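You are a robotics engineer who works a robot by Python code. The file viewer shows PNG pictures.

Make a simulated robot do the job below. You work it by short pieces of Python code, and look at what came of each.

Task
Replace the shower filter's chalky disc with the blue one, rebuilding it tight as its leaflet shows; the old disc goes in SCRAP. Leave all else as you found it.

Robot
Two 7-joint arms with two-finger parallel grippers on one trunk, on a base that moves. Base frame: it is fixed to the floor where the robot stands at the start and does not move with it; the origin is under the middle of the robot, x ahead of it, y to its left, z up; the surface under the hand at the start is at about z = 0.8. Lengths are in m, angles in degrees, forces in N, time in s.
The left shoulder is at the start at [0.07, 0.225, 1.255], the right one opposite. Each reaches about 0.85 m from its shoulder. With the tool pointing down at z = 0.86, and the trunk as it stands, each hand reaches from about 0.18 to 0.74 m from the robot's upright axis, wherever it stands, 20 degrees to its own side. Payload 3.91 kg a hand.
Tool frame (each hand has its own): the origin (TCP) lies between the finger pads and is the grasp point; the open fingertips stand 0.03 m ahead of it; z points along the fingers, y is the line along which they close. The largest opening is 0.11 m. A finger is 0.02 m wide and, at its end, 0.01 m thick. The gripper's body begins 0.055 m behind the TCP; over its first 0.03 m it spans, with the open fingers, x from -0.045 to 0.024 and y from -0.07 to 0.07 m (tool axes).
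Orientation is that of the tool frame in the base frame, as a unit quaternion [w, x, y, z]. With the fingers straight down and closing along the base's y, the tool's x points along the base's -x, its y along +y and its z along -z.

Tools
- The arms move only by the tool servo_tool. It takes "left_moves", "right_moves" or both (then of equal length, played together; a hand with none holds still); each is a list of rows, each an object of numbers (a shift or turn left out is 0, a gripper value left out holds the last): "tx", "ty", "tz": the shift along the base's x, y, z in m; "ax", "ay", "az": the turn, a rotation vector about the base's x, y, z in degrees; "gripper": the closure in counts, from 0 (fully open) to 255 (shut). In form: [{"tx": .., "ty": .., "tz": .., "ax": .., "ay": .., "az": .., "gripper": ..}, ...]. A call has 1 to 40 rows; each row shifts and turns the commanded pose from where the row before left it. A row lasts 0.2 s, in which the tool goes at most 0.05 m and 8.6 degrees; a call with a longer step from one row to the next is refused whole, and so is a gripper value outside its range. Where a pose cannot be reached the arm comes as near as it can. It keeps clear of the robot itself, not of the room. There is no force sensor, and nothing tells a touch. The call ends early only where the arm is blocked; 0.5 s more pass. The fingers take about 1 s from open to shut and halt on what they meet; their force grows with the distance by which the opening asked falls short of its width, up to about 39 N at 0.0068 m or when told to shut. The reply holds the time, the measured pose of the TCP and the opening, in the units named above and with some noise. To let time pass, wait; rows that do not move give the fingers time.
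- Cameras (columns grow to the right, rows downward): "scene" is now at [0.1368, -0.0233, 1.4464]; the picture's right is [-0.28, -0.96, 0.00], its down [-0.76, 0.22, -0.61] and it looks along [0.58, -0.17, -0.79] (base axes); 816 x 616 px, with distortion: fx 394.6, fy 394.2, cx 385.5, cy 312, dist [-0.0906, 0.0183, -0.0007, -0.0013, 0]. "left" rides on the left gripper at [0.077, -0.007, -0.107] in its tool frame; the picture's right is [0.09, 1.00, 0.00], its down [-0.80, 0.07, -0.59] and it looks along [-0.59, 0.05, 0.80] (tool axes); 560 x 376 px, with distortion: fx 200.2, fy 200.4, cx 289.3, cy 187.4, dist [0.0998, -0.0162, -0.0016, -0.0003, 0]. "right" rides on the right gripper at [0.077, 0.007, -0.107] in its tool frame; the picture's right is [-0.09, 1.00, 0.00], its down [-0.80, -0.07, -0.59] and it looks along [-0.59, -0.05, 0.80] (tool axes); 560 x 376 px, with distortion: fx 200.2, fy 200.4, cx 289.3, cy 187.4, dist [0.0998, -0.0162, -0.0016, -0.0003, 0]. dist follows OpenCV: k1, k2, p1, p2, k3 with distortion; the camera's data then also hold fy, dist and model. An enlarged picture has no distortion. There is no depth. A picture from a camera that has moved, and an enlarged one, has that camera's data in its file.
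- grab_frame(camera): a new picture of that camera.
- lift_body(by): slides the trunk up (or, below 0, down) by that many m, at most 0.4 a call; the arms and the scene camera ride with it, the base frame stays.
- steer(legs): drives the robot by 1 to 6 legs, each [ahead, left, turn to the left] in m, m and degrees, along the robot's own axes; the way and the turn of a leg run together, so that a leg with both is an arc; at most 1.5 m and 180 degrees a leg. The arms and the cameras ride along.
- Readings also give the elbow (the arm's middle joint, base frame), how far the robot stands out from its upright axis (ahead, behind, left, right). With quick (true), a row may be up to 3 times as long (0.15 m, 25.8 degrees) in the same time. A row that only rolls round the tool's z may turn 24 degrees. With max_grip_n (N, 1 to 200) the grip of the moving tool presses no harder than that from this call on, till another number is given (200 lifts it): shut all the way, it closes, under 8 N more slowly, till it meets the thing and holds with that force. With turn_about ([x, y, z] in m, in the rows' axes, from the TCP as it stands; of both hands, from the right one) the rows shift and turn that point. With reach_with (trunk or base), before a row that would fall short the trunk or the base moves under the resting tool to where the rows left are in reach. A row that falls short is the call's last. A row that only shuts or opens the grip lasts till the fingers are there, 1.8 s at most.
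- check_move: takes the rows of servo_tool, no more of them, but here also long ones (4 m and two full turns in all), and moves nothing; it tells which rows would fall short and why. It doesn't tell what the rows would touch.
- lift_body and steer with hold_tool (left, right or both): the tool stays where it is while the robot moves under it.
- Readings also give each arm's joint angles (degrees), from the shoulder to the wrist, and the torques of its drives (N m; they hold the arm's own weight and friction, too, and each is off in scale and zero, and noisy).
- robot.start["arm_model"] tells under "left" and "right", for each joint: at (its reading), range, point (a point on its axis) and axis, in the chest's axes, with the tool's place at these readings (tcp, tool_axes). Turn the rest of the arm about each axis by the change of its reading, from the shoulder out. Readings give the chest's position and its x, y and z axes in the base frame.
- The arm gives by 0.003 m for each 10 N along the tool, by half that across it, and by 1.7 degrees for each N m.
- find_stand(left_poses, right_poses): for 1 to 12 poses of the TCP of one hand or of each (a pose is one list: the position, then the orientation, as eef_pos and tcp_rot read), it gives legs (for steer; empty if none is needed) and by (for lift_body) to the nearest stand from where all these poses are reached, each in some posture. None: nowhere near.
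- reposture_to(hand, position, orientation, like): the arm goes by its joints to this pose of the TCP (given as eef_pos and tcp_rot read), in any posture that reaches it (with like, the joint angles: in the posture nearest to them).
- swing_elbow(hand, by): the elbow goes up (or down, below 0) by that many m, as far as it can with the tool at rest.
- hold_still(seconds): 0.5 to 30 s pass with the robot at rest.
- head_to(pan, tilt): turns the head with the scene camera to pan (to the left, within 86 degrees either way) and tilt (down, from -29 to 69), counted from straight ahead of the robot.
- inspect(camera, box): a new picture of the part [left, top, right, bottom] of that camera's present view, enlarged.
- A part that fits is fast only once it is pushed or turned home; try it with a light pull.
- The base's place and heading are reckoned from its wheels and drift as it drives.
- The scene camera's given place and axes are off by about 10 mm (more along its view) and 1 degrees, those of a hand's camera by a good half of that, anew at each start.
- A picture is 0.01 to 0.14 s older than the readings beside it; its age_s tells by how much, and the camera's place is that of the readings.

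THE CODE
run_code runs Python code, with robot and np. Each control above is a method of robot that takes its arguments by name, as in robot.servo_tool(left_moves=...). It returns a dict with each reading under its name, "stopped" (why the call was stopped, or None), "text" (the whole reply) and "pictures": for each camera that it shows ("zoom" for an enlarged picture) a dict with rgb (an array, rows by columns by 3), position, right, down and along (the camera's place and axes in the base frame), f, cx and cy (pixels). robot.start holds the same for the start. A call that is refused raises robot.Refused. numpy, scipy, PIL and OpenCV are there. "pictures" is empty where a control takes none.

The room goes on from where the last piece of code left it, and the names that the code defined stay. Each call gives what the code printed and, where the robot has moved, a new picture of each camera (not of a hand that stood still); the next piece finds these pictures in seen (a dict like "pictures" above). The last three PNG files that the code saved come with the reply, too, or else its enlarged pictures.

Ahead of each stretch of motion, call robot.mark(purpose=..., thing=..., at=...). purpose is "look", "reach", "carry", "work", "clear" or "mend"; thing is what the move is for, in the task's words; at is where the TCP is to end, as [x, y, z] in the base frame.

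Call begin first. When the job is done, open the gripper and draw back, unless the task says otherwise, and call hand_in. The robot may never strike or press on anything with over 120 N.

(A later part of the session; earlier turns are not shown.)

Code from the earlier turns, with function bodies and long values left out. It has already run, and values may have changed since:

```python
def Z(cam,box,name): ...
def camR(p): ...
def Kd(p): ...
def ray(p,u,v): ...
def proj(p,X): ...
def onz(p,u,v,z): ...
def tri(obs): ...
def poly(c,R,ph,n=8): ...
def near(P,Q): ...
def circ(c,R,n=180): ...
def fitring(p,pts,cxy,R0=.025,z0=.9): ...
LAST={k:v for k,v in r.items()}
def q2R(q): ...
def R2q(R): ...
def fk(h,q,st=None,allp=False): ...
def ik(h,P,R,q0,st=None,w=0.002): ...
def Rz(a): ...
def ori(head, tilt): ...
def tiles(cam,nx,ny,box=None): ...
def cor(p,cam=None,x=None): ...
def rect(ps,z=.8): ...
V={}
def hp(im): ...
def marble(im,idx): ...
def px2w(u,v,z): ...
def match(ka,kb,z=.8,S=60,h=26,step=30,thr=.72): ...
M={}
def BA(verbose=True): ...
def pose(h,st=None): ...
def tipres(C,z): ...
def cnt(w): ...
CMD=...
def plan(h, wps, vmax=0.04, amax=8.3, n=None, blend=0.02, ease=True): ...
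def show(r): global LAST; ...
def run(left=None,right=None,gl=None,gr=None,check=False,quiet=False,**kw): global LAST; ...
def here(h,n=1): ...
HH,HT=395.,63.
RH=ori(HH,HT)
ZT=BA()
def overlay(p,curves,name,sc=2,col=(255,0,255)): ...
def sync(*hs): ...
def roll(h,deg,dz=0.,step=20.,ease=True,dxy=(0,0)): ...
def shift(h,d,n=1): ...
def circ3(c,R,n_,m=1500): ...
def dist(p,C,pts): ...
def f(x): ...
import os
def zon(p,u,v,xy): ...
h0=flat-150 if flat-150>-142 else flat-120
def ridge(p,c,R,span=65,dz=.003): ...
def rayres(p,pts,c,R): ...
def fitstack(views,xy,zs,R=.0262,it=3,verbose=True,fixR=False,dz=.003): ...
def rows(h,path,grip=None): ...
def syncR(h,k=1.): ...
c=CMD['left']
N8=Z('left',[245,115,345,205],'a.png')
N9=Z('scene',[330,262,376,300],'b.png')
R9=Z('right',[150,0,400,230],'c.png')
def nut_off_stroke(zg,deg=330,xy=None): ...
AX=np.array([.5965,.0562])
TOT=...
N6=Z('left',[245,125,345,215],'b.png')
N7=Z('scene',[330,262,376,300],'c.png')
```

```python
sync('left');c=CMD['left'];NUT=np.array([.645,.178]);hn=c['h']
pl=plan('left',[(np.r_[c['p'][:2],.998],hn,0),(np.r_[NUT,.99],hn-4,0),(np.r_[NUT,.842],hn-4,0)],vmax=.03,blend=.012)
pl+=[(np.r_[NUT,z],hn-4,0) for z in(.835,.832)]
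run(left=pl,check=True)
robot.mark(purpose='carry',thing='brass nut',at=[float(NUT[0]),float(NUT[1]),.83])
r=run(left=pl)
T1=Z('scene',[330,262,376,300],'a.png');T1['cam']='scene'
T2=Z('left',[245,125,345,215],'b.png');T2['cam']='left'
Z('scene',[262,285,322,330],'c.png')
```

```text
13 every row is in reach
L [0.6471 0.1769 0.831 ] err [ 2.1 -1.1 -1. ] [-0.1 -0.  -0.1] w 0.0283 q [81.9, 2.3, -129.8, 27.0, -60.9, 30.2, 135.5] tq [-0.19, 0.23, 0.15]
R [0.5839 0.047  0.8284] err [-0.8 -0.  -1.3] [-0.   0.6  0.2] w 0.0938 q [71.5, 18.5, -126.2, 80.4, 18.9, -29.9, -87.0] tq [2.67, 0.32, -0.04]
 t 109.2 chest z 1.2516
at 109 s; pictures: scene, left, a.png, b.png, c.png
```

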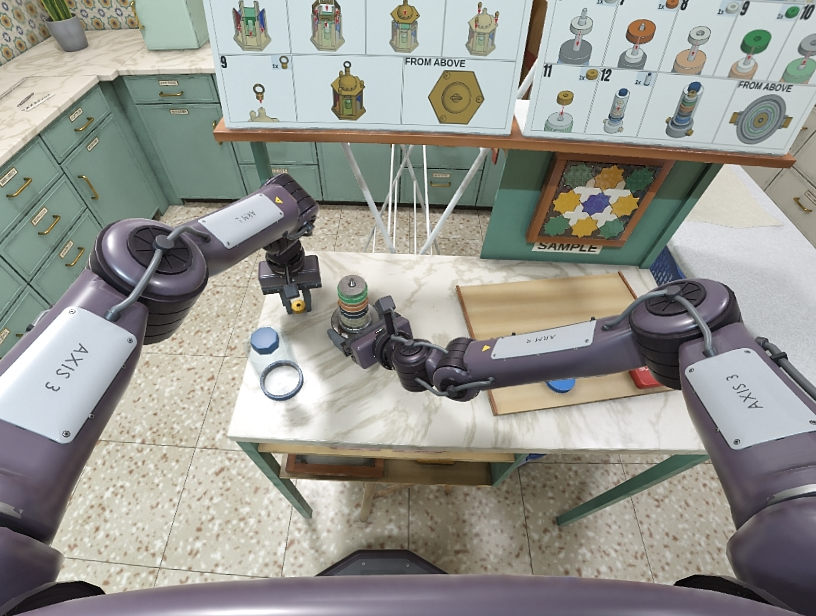

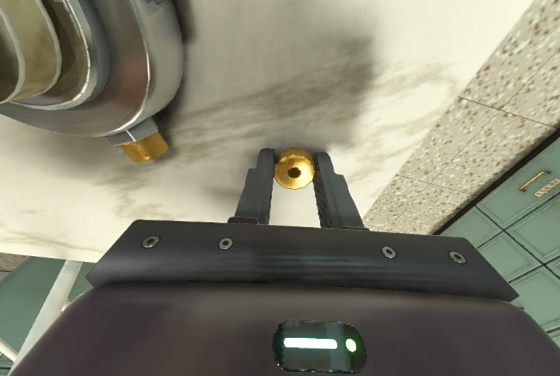

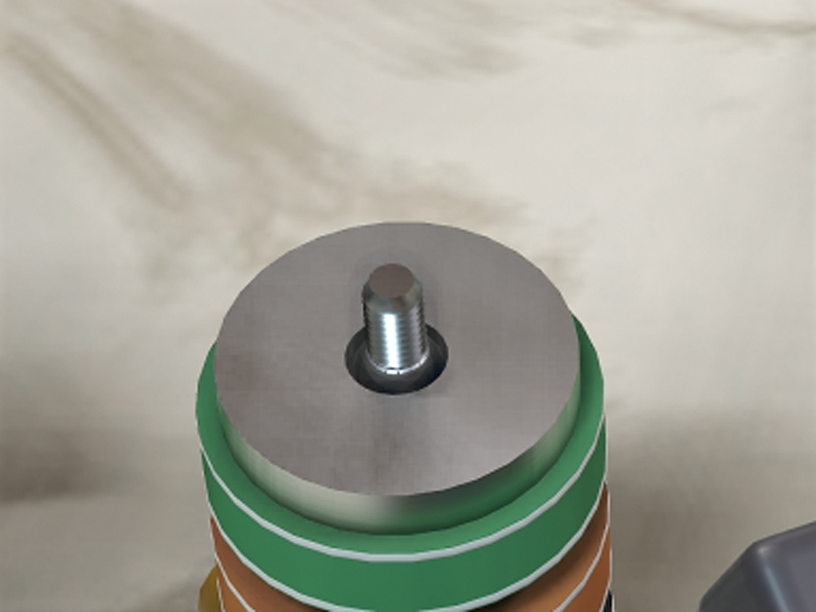

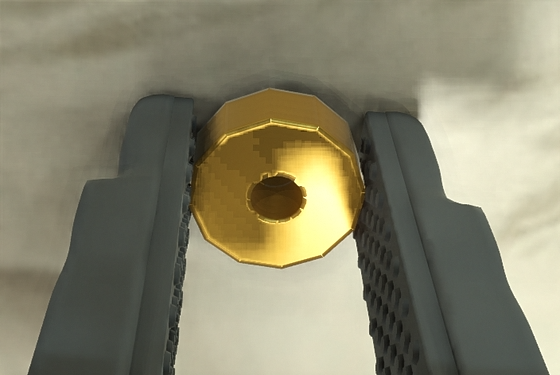

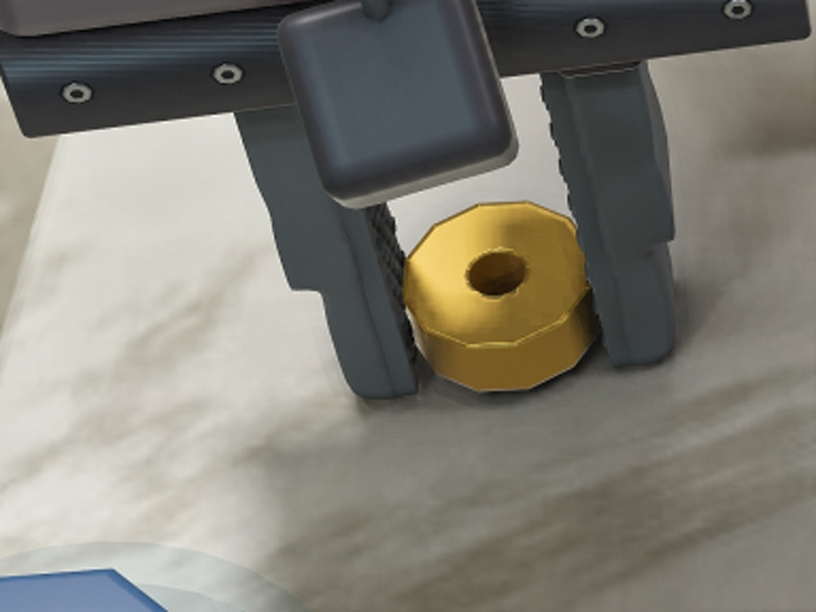

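```python
r=run(left=shift('left',[0,0,-.0013],1)*2,gl={1:cnt(.05)},quiet=True);show(r)
NUTP=pose('left')[0].copy();NUTH=CMD['left']['h']
Z('left',[245,125,345,215],'b.png')
sync('left','right')
hs=188.
pl=plan('left',[(np.r_[NUTP[:2],.90],NUTH,0),(np.r_[NUTP[:2]+[-.01,-.02],.995],NUTH,0),(np.r_[AX,.992],hs,0)],vmax=.03,blend=.02)
cr=CMD['right'];WAIT=np.array([.522,-.008,.905])
pr=here('right',3)+plan('right',[(cr['p']-RH[:,2]*.055,HH,HT),(WAIT,400,HT)],vmax=.02)
run(left=pl,right=pr,check=True)
robot.mark(purpose='reach',thing='stack of filter discs',at=[float(AX[0]),float(AX[1]),.901])
r=run(left=pl,right=pr,gl={4:cnt(.074)},gr={0:0})
U1=Z('left',[235,95,355,205],'a.png');U1['cam']='left'
U2=Z('right',[180,0,380,200],'c.png');U2['cam']='right'
```

```text
L [0.6487 0.1777 0.8304] err [ 3.7 -0.3 -0.3] [ 0.   0.  -0.1] w 0.0504 q [81.6, 1.8, -130.5, 26.0, -60.8, 31.0, 135.5] tq [-0.25, 0.13, 0.16]
R [0.5839 0.047  0.8284] err [-0.8 -0.  -1.3] [0.1 0.3 0.1] w 0.0938 q [71.5, 18.5, -126.2, 80.4, 18.9, -29.9, -87.0] tq [2.7, 0.1, -0.04]
 t 110.0 chest z 1.2516
11 every row is in reach
L [0.5939 0.0557 0.9921] err [-2.6 -0.5  0.1] [ 0.1 -0.3 -0.1] w 0.0745 q [101.6, 6.0, -112.1, 58.8, -77.6, 20.1, 150.8] tq [-0.04, 0.13, 0.1]
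R [ 0.5208 -0.0096  0.9082] err [-1.2 -1.6  3.2] [-0.   0.2  0.2] w 0.1101 q [79.3, 39.7, -125.0, 108.0, 18.0, -29.6, -98.7] tq [1.72, 0.09, -0.11]
 t 112.7 chest z 1.2538
at 113 s; pictures: scene, right, left, b.png, a.png, c.png
```

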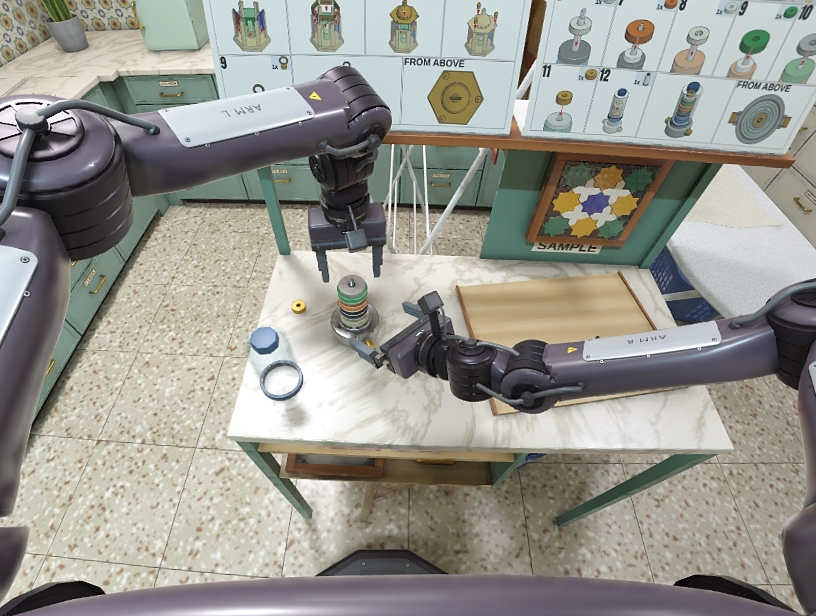

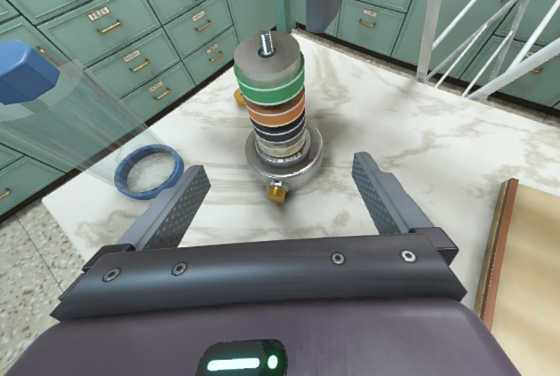

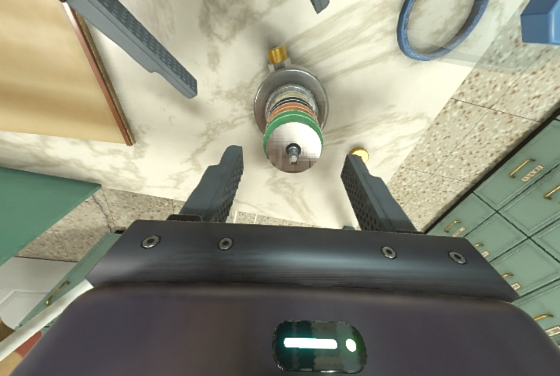

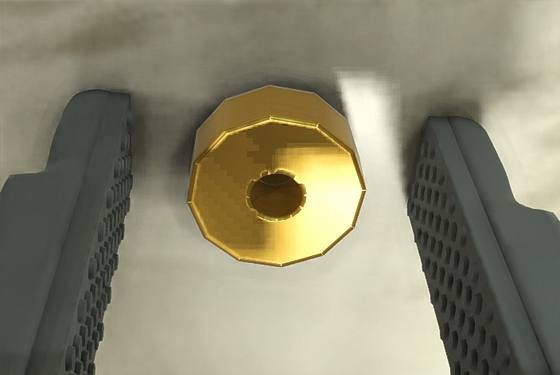

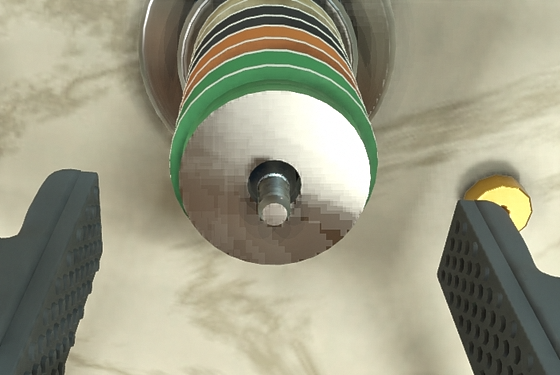

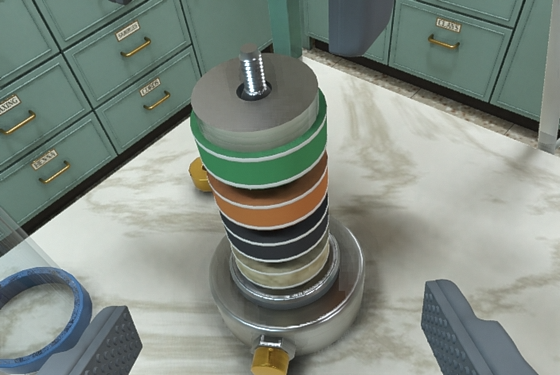

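```python
V['l2']=tiles('left',3,2,(60,0,500,220));V['r2']=tiles('right',3,2,(0,30,560,260));V['s2']=tiles('scene',3,2,(220,240,740,460))
for ab in (('s2','l2'),('s2','r2'),('l1','l2'),('r0','l2'),('r0','r2'),('l0','r2'),('l2','r2'),('s0','s2')):
    M[ab]=match(*ab,z=ZT,S=10,step=40);print(ab,len(M[ab]),end='; ')
ZT=BA()
for k,v in BA.view.items(): print(k,(v[:3]*1000).round(1),np.degrees(v[3:]).round(2))
U3=Z('scene',[330,262,376,300],'a.png');U3['cam']='scene'
U4=Z('right',[240,15,300,75],'b.png');U4['cam']='right'
U5=Z('left',[265,130,325,185],'c.png');U5['cam']='left'
U6=Z('scene',[315,260,395,350],'d.png');U6['cam']='scene';os.remove('d.png')
ZS=np.array([.9266,.9145,.9038,.8919,.8812,.8692,.8586,.8466])
x=fitstack([cor(U1),cor(U2),cor(U6)],AX,ZS,R=.0264)
```

```text
('s2', 'l2') 20; ('s2', 'r2') 17; ('l1', 'l2') 12; ('r0', 'l2') 27; ('r0', 'r2') 24; ('l0', 'r2') 20; ('l2', 'r2') 25; ('s0', 's2') 72; scene [ -4.1  -3.7 -12.6] [ 0.14 -0.55  0.21] sd [0.8 0.6 0.6] [0.07 0.07 0.06]
left [-2.5 -1.4  4.3] [ 0.26 -0.18 -0.19] sd [0.3 0.3 0.4] [0.07 0.07 0.07]
right [ 8.5 -5.1  2.9] [-0.04 -0.13  0.08] sd [0.2 0.2 0.4] [0.06 0.06 0.07]
table z 0.7989 0.0005 median res 0.18
l0 [-0.1  0.1 -0.1] [ 0.02 -0.03  0.06]
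l1 [-0.1  0.2  0.1] [ 0.01 -0.01 -0.  ]
l2 [-0.2  0.1  0.1] [ 0.03  0.08 -0.05]
r0 [ 0.1 -0.1 -0.1] [-0.01 -0.05  0.  ]
r1 [-0.2 -0.1  0.6] [-0.    0.12  0.02]
r2 [-0.2  0.2 -0.7] [ 0.02 -0.02  0.03]
s0 [0.  0.  0.1] [ 0.02 -0.06 -0.02]
s2 [0.1 0.  0.1] [ 0.03 -0.05 -0.01]
xy [0.5974 0.0565] R 0.0273 z [0.9267 0.9147 0.904  0.8921 0.8813 0.8693 0.8587 0.8469] n [88, 198, 212] med 0.51
at 113 s; pictures: a.png, b.png, c.png
```

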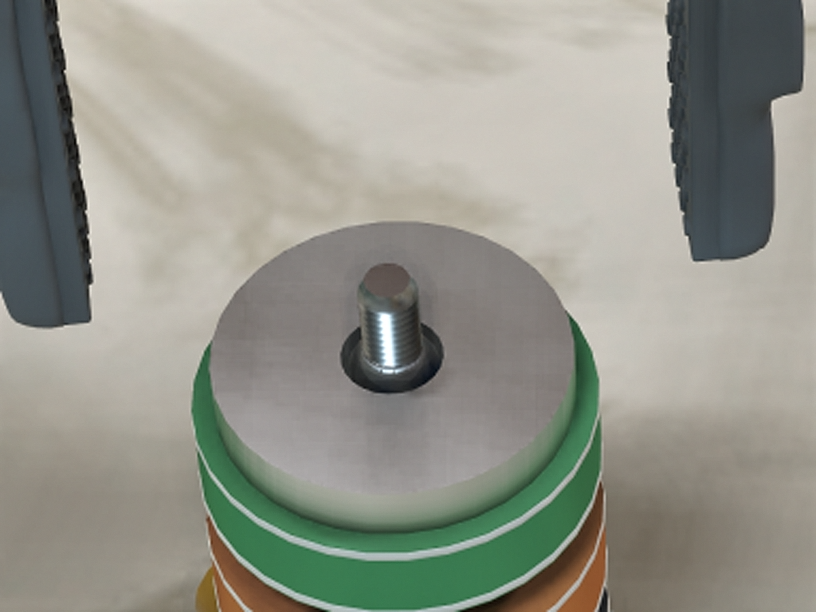

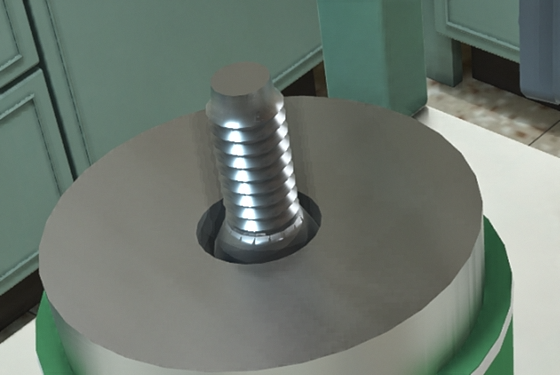

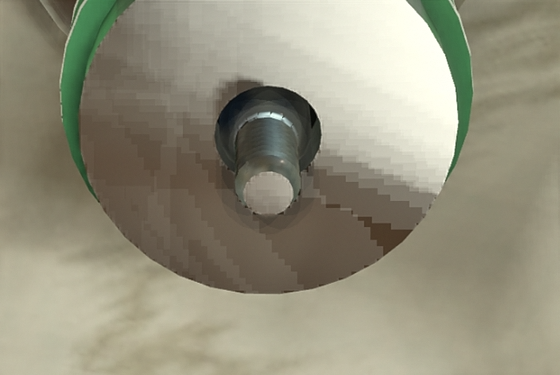

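```python
u3,u4,u5=cor(U3),cor(U4),cor(U5)
TIPX,e=tri([(u3,386,279),(u4,240,79),(u5,268,193)]);print('tip',TIPX,e)
print('tip hand cams',tri([(u4,240,79),(u5,268,193)]))
H,e=tri([(u3,392,357),(u4,259,227),(u5,268.5,134)]);print('plate hole',H,e)
print('hole dia',np.linalg.norm(onz(u5,216,134,H[2])-onz(u5,321,134,H[2])),'thread',np.linalg.norm(onz(u5,235,180,.947)-onz(u5,301,180,.947)),'plate',np.linalg.norm(onz(u5,80,125,H[2])-onz(u5,457,125,H[2])))
overlay(cor(U2),[circ(np.r_[x[:2],z],.027,90) for z in x[3:]],'a.png')
overlay(cor(U1),[circ(np.r_[x[:2],z],.027,90) for z in x[3:]],'b.png')
```

```text
tip [0.5984 0.0568 0.9484] [0.0005, 0.0003, 0.0006]
tip hand cams (array([0.5983, 0.0568, 0.9482]), [0.0004, 0.0004])
plate hole [0.5975 0.0569 0.9344] [0.0003, 0.0004, 0.0006]
hole dia 0.013377287310450984 thread 0.007923510777970637 plate 0.04782459134657792
at 113 s; pictures: a.png, b.png
```

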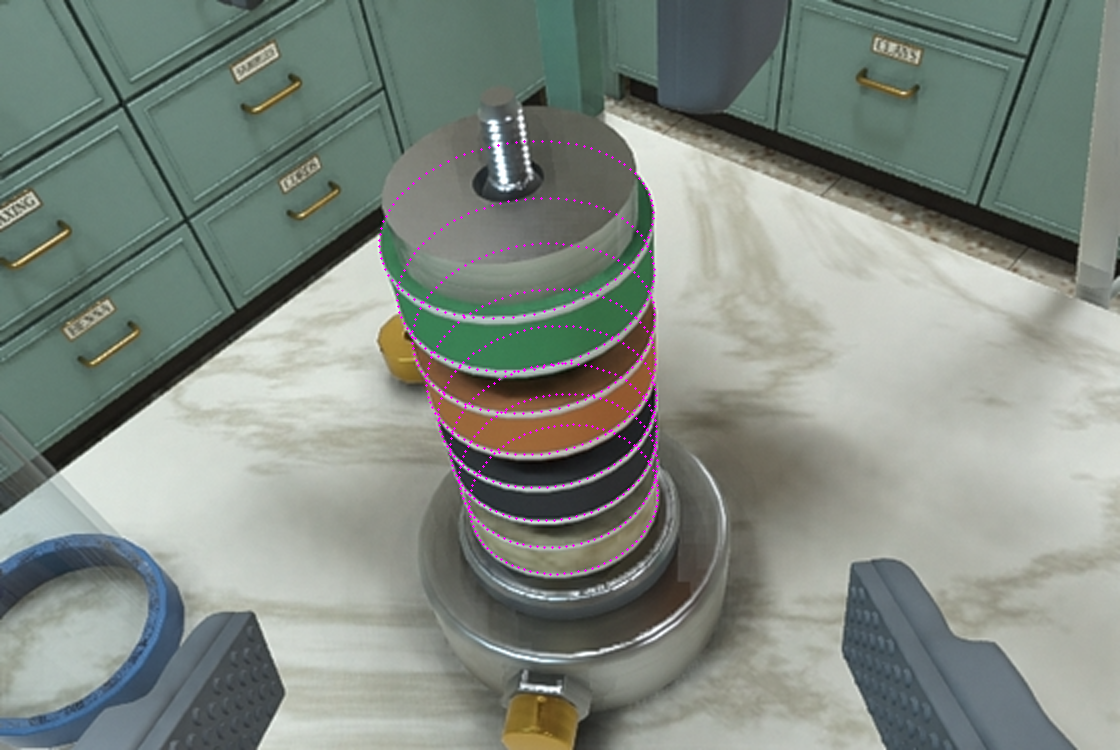

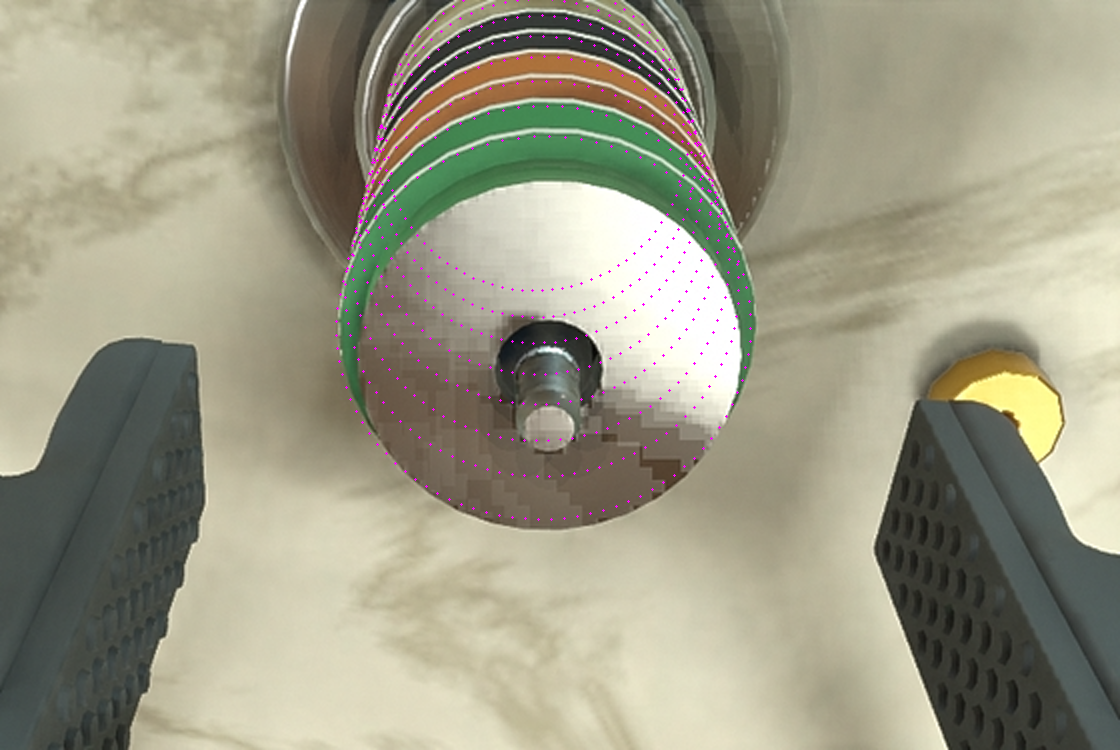

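```python
AX=np.array([.5978,.0567]);syncR('left',.8)
pl=plan('left',[(np.r_[AX,.965],hs,0),(np.r_[AX,.9005],hs,0)],vmax=.016)
r=run(left=pl)
W1=Z('right',[200,0,360,160],'a.png');W1['cam']='right'
W2=Z('left',[215,90,375,230],'b.png');W2['cam']='left'
```

```text
L [0.5984 0.0577 0.9014] err [0.6 1.  0.9] [-0.2  0.2 -0.1] w 0.0745 q [92.2, 3.0, -117.0, 51.9, -69.3, 18.1, 149.7] tq [0.02, 0.15, 0.18]
R [ 0.5206 -0.0096  0.9082] err [-1.4 -1.6  3.2] [-0.   0.2  0.2] w 0.1101 q [79.4, 39.7, -125.0, 108.2, 17.9, -29.7, -98.7] tq [1.65, 0.23, -0.03]
 t 114.4 chest z 1.2519
at 114 s; pictures: scene, left, a.png, b.png
```

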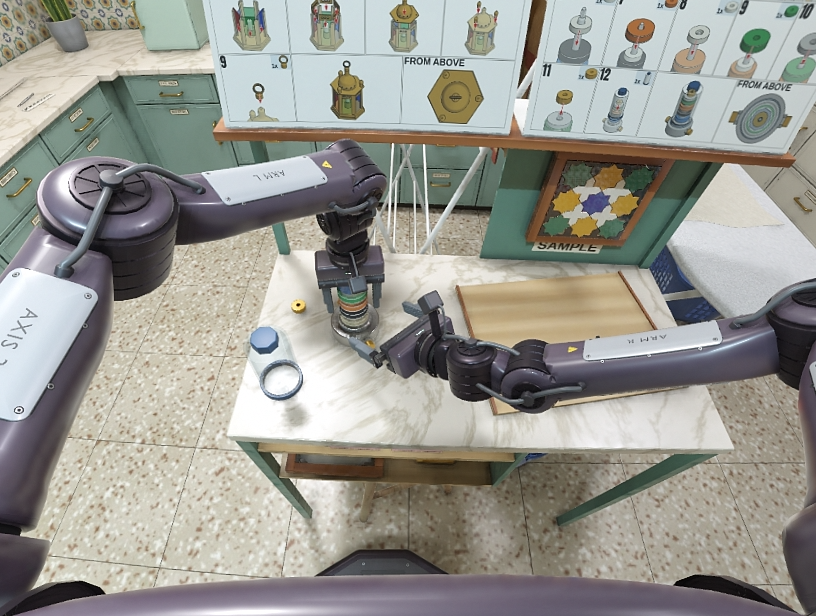

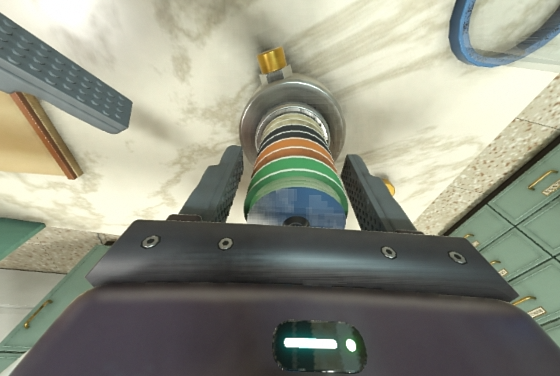

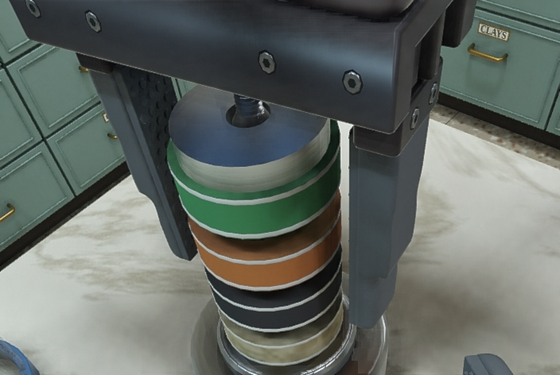

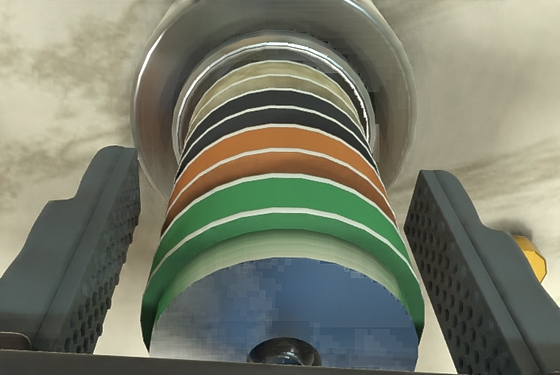

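```python
x=fitstack([cor(W2)],AX,ZS,R=.027,fixR=True);x=fitstack([cor(W1),cor(W2)],AX,ZS,R=.027,fixR=True)
p,R=pose('left');print('stack in tool',R.T@(np.r_[x[:2],.9]-p))
sync('left')
r=run(left=[(np.r_[AX[0],AX[1]+.0001,.9003],hs,0)]*2,gl={1:255},max_grip_n=25,quiet=True);show(r);print(LAST['left_joint torques'])
STK=pose('left')
W3=Z('left',[215,90,375,230],'b.png');W3['cam']='left'
robot.mark(purpose='carry',thing='stack of filter discs',at=[.6,.21,.995])
r=run(left=shift('left',[0,0,.016],3));print(LAST['left_joint torques'])
W4=Z('right',[200,20,360,200],'a.png');W4['cam']='right'
Z('scene',[315,270,395,350],'c.png')
```

```text
xy [0.5978 0.0567] R 0.027 z [0.9266 0.9145 0.9038 0.8919 0.8812 0.8692 0.8586 0.8466] n [0] med 0.0
xy [0.5963 0.0553] R 0.027 z [0.9273 0.9155 0.905  0.8931 0.8825 0.8707 0.8601 0.8484] n [204, 71] med 0.21
stack in tool [ 0.0024 -0.0021  0.0014]
L [0.5972 0.0571 0.9012] err [-0.6  0.3  0.9] [-0.1 -0.1 -0.2] w 0.0537 q [92.2, 3.0, -116.9, 52.4, -69.3, 17.6, 150.1] tq [-0.16, 0.19, 0.14]
R [ 0.5206 -0.0094  0.9081] err [-1.4 -1.4  3.1] [-0.   0.2  0.2] w 0.1101 q [79.4, 39.7, -125.0, 108.2, 17.8, -29.6, -98.7] tq [1.56, 0.2, -0.05]
 t 116.0 chest z 1.2519
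[17.62, 1.77, 6.5, -1.27, -0.16, 0.19, 0.14]
L [0.5969 0.0562 0.914 ] err [-0.9 -0.6 -2.3] [-0.1 -0.1 -0.2] w 0.0537 q [93.8, 3.9, -115.8, 54.1, -70.8, 17.6, 150.3] tq [-0.15, 0.17, 0.18]
R [ 0.522  -0.009   0.9083] err [ 0.  -1.   3.3] [-0.   0.2  0.2] w 0.1101 q [79.4, 39.6, -124.9, 108.1, 17.8, -29.7, -98.7] tq [1.6, 0.2, -0.05]
 t 117.1 chest z 1.2519
[19.09, 1.38, 8.53, -1.39, -0.15, 0.17, 0.18]
at 117 s; pictures: scene, left, b.png, a.png, c.png
```

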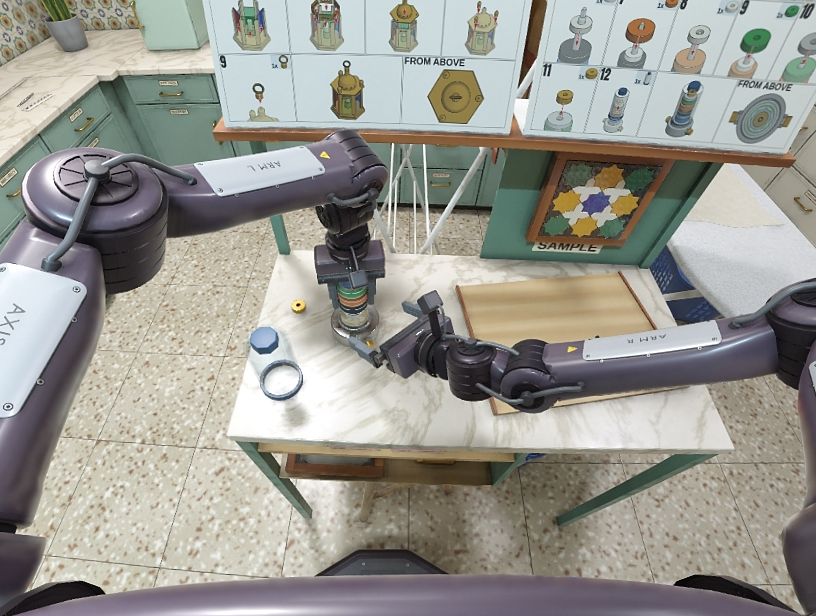

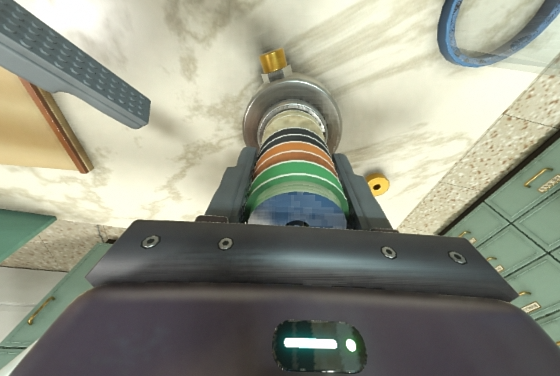

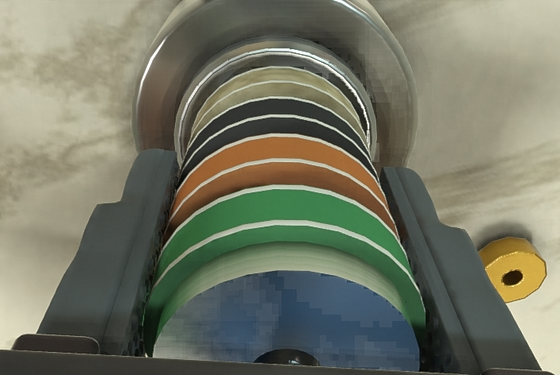

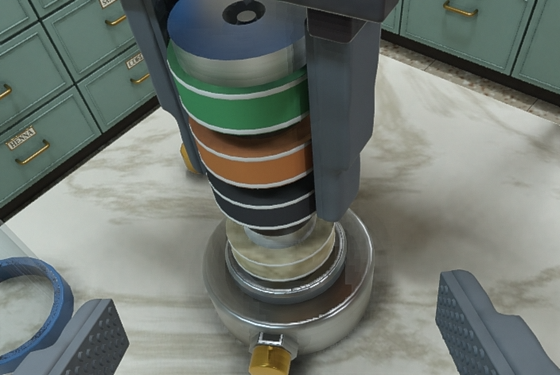

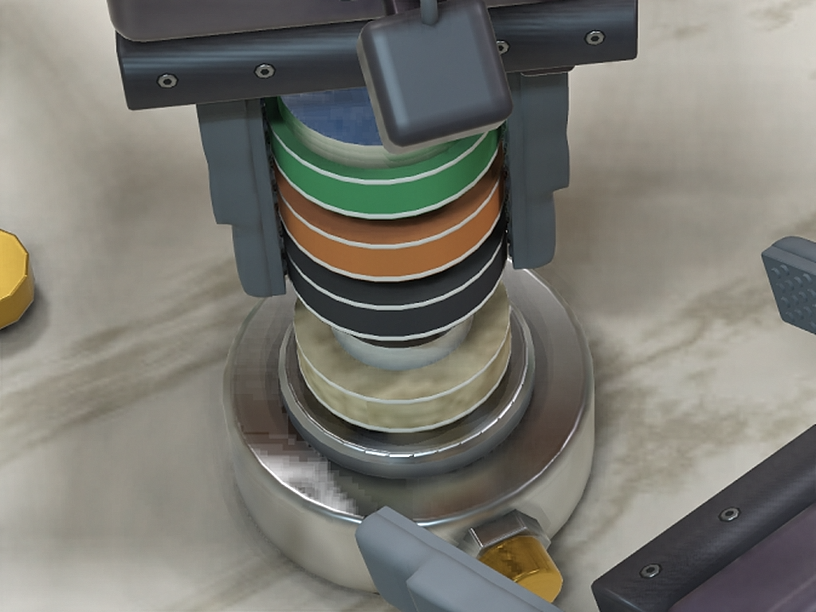

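```python
sync('left');c=CMD['left'];PARK=np.array([.60,.205,.997])
pl=plan('left',[(np.r_[STK[0][:2],.997],hs,0)],vmax=.010)
r=run(left=pl,quiet=True);show(r);print(LAST['left_joint torques'])
STK_UP=pose('left')
W5=Z('right',[200,0,360,200],'a.png');W5['cam']='right'
W6=Z('left',[215,60,375,230],'b.png');W6['cam']='left'
W7=Z('scene',[315,240,395,350],'c.png');W7['cam']='scene'
```

```text
L [0.5965 0.0571 0.9984] err [-0.7  0.   1.4] [ 0.  -0.2 -0.2] w 0.0537 q [104.5, 5.1, -117.1, 59.6, -74.5, 25.1, 152.5] tq [-0.03, 0.24, 0.07]
R [ 0.5219 -0.009   0.9083] err [-0.1 -1.   3.3] [-0.   0.2  0.2] w 0.1101 q [79.3, 39.6, -125.0, 108.0, 17.9, -29.6, -98.7] tq [1.72, 0.27, -0.03]
 t 119.5 chest z 1.2517
[18.42, 2.38, 7.58, -2.78, -0.03, 0.24, 0.07]
at 119 s; pictures: scene, left, a.png, b.png, c.png
```

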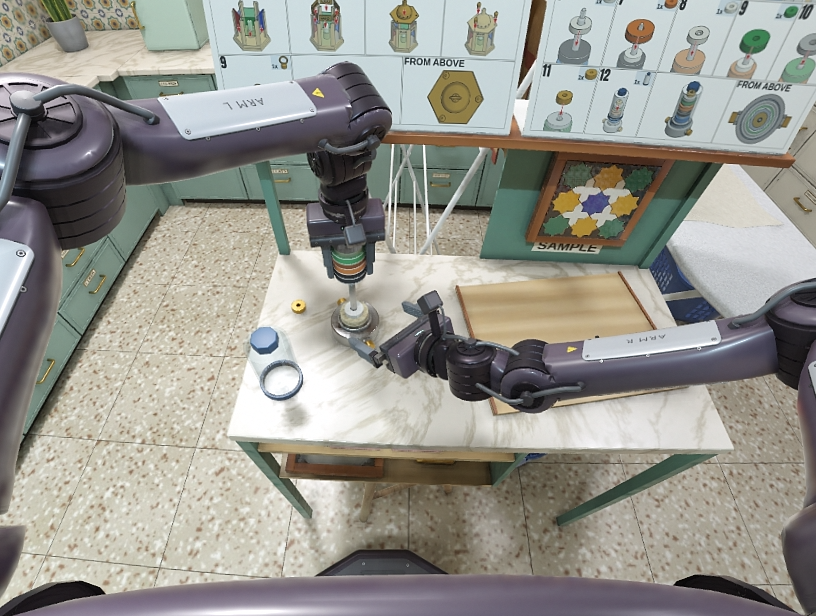

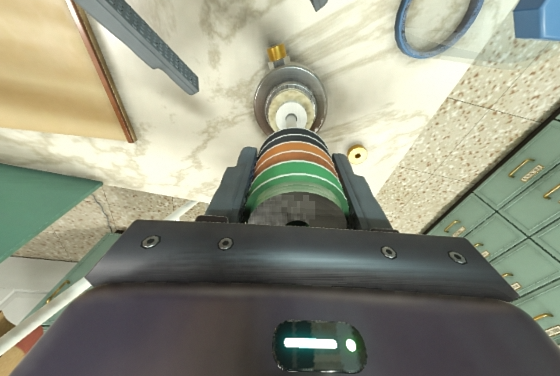

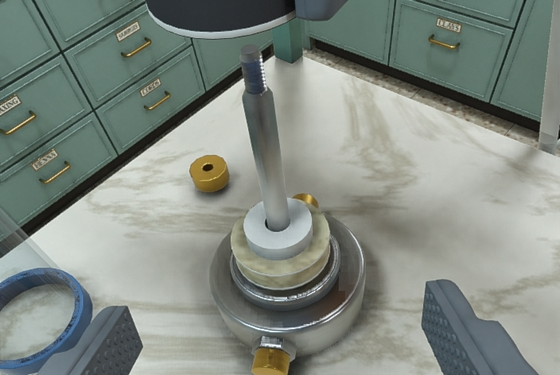

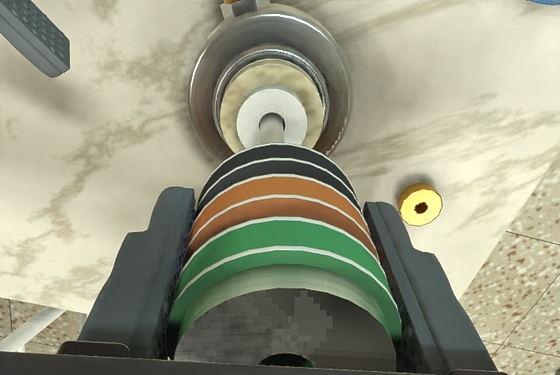

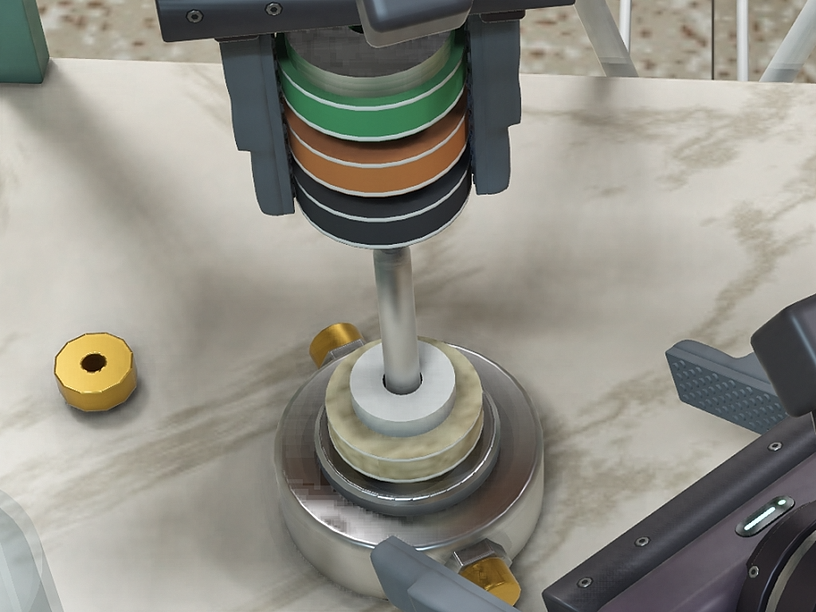

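```python
TD=33.;HD=395.
def tcp_for(corner,h=None,t=TD):
    R=ori(HD if h is None else h,t);return np.array(corner)+.01*R[:,0]-.03*R[:,2]
def corner_of(h='right'):
    p,R=pose(h);return p-.01*R[:,0]+.03*R[:,2]
def fwd(h): return np.array([np.cos(np.radians(h)),np.sin(np.radians(h))])
TIPX,e=tri([(cor(W5),249,48.5),(u5,268,193)]);print(TIPX,e)
sync('left','right');PARK=np.array([.61,.215,.997])
pl=plan('left',[(PARK,hs,0)],vmax=.022)
pre=tcp_for(np.r_[AX-.001*fwd(HD),.882])
pr=here('right',4)+plan('right',[(pre+np.r_[-.02*fwd(HD),.006],HD,TD+6),(pre,HD,TD)],vmax=.018,amax=6)
run(left=pl,right=pr,check=True)
robot.mark(purpose='reach',thing='white spacer',at=list(map(float,tcp_for(np.r_[AX,.8605]))))
r=run(left=pl,right=pr,gr={4:cnt(.056)})
G1=Z('right',[215,100,345,210],'a.png');G1['cam']='right'
G2=Z('scene',[315,260,405,350],'b.png');G2['cam']='scene'
G3=Z('left',[90,70,230,200],'c.png');G3['cam']='left'
```

```text
[0.598  0.0563 0.9495] [0.0009, 0.0009]
11 every row is in reach
L [0.6076 0.214  0.9975] err [-2.4 -1.   0.5] [-0.1 -0.1 -0.2] w 0.0537 q [107.3, 24.0, -122.0, 65.9, -73.2, 24.1, 139.1] tq [-0.09, 0.08, 0.18]
R [0.5905 0.0525 0.9124] err [ 0.   0.9 -0.2] [0.4 0.1 0.2] w 0.0556 q [86.1, 15.4, -106.2, 81.7, -42.8, -17.6, -63.6] tq [0.97, -0.15, 0.05]
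 t 122.8 chest z 1.25
at 123 s; pictures: scene, right, left, a.png, b.png, c.png
```

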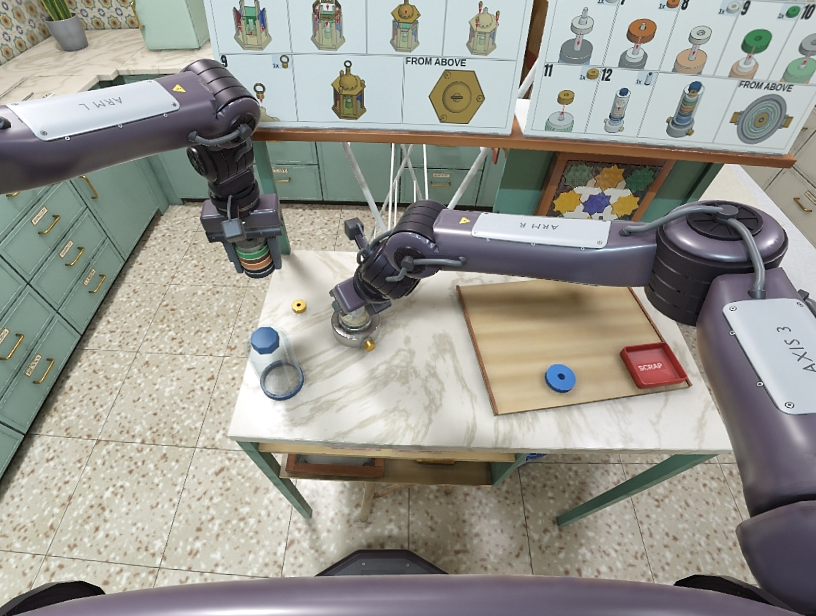

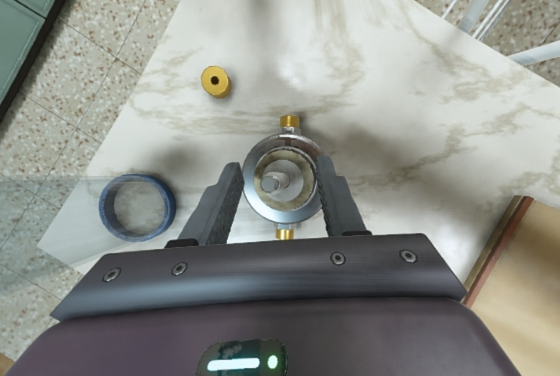

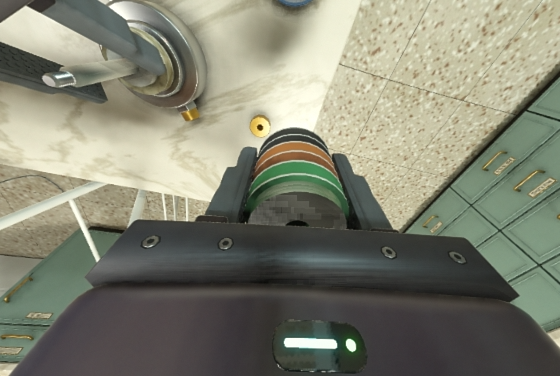

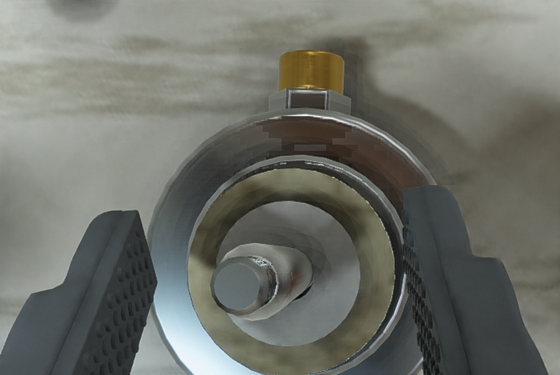

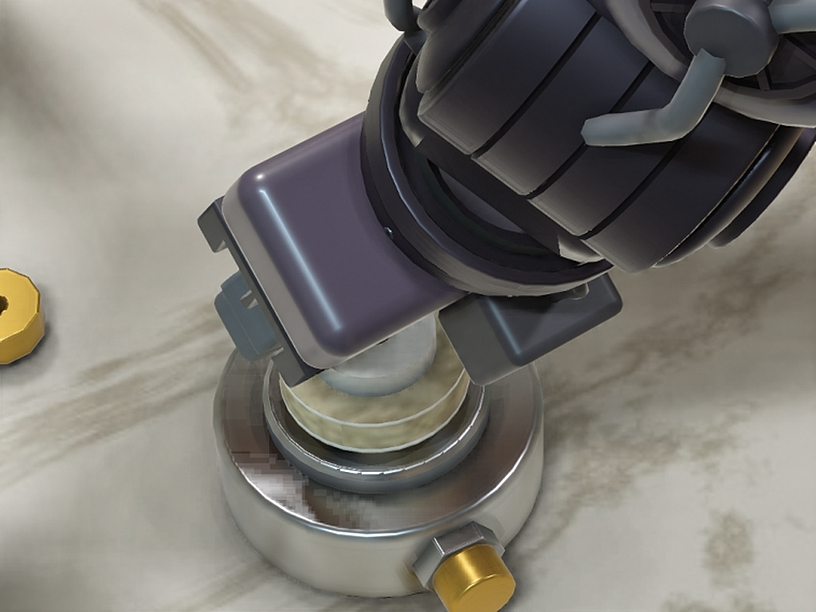

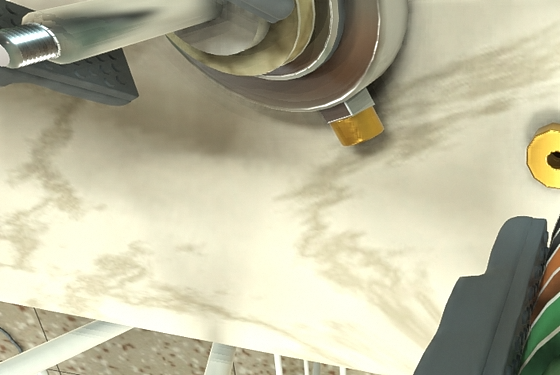

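```python
def fitcirc(p,pts,z):
    W=np.array([onz(p,u,v,z)[:2] for u,v in pts]);A=np.c_[2*W,np.ones(len(W))];s=np.linalg.lstsq(A,(W**2).sum(1),rcond=None)[0]
    R=np.sqrt(s[2]+s[0]**2+s[1]**2);return s[:2],round(R,4),round(np.abs(np.linalg.norm(W-s[:2],axis=1)-R).max(),4)
g1=cor(G1)
print('spacer',fitcirc(g1,[(288,201),(339,222),(360,272),(339,323),(288,346),(240,327),(236,222)],.8688))
print('chalk',fitcirc(g1,[(290,168),(366,198),(396,270),(366,343),(188,270),(217,197)],.859))
print('tip',onz(g1,236,286,.9486))
SP=fitcirc(g1,[(288,201),(339,222),(360,272),(339,323),(288,346),(240,327),(236,222)],.8688)[0]
syncR('right',.8)
pr=plan('right',[(tcp_for(np.r_[SP-.001*fwd(HD),.8612]),HD,TD)],vmax=.008)
r=run(right=pr);print('corner',corner_of())
G4=Z('left',[90,0,220,110],'a.png');G4['cam']='left'
G5=Z('right',[215,110,345,220],'b.png');G5['cam']='right'
Z('scene',[325,295,385,345],'c.png')
```

```text
spacer (array([0.5965, 0.0545]), np.float64(0.0178), np.float64(0.0002))
chalk (array([0.5967, 0.0545]), np.float64(0.0271), np.float64(0.0003))
tip [0.5971 0.0546 0.9486]
L [0.6076 0.214  0.9974] err [-2.4 -1.   0.4] [-0.1 -0.1 -0.2] w 0.0537 q [107.3, 24.0, -122.0, 65.9, -73.2, 24.1, 139.1] tq [-0.04, 0.13, 0.12]
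R [0.5894 0.0489 0.8904] err [ 0.2 -0.5 -1.4] [-0.2  0.3 -0.1] w 0.0556 q [84.3, 14.9, -107.4, 80.3, -41.1, -18.5, -64.4] tq [0.74, -0.1, -0.08]
 t 123.9 chest z 1.2501
corner [0.5958 0.0533 0.8597]
at 124 s; pictures: scene, right, a.png, b.png, c.png
```

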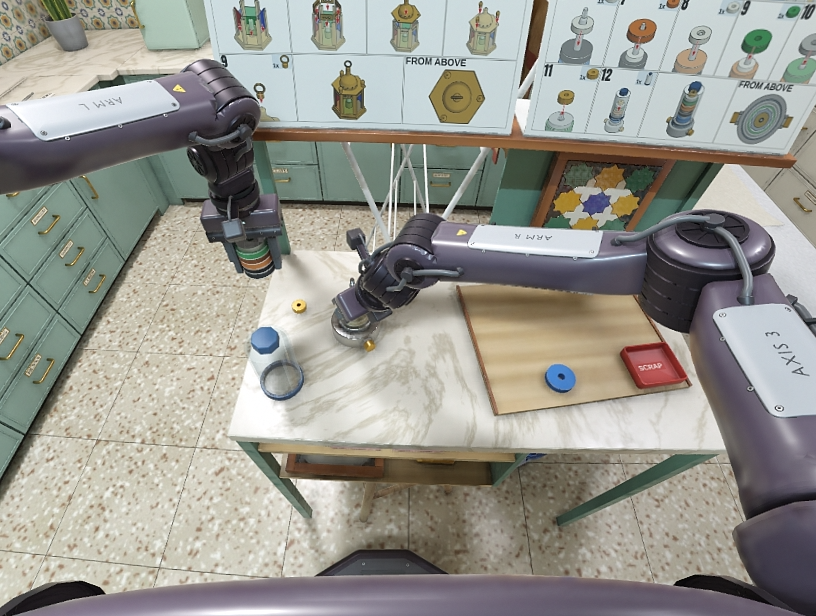

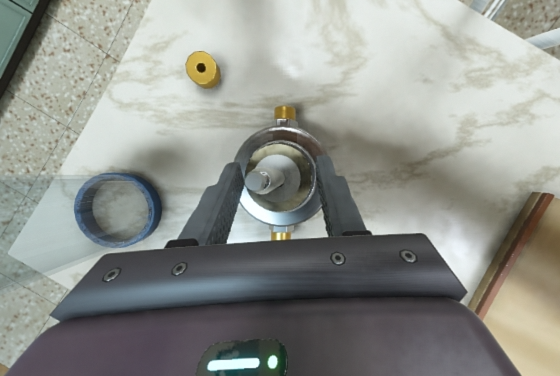

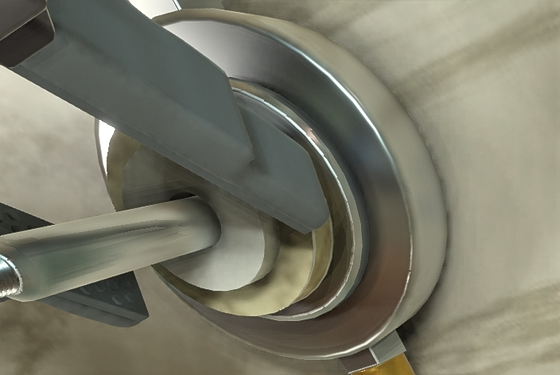

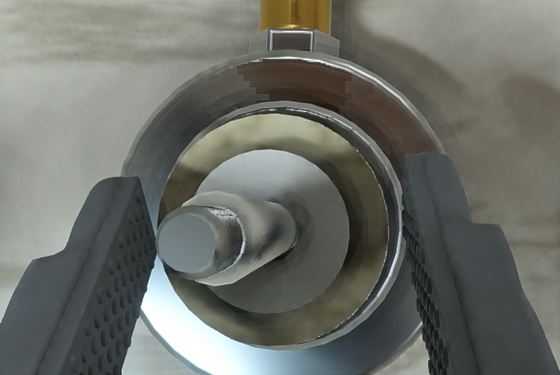

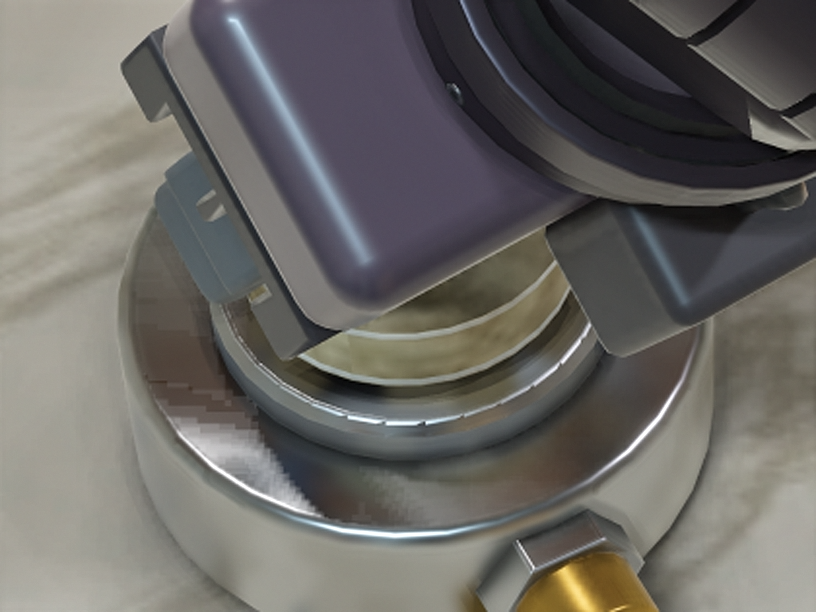

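```python
g5=cor(G5)
sp=fitcirc(g5,[(268,150),(326,173),(350,231),(326,290),(268,314),(210,291),(209,175)],.8688);print(sp)
ch=fitcirc(g5,[(272,113),(356,148),(389,230),(355,313),(272,347),(188,313),(188,149)],.859);print(ch)
print('tip',onz(g5,186,243,.9486))
p,R=pose('right');co=corner_of()
d=sp[0]-co[:2];print('fwd',d@fwd(HD),'left',d@fwd(HD+90))
print(proj(g5,[p+R@np.array([sx*.0098,sy*.0278,.0298]) for sy in(-1,1) for sx in(1,-1)]).round(0))
G6=Z('left',[25,50,105,105],'a.png');G6['cam']='left'
g4=cor(G4);overlay(g4,[circ(np.r_[ch[0],.859],.027,90),circ(np.r_[sp[0],.8688],.018,60),[p+R@np.array([sx*.0098,sy*.0278,.0298]) for sy in(-1,1) for sx in(1,-1)]],'b.png')
```

```text
(array([0.5978, 0.0544]), np.float64(0.018), np.float64(0.0002))
(array([0.5977, 0.0546]), np.float64(0.0272), np.float64(0.0002))
tip [0.5984 0.0546 0.9486]
fwd 0.002261258918956344 left -0.0003064574869892595
[[132. 177.]
 [153. 250.]
 [390. 156.]
 [392. 232.]]
at 124 s; pictures: a.png, b.png
```

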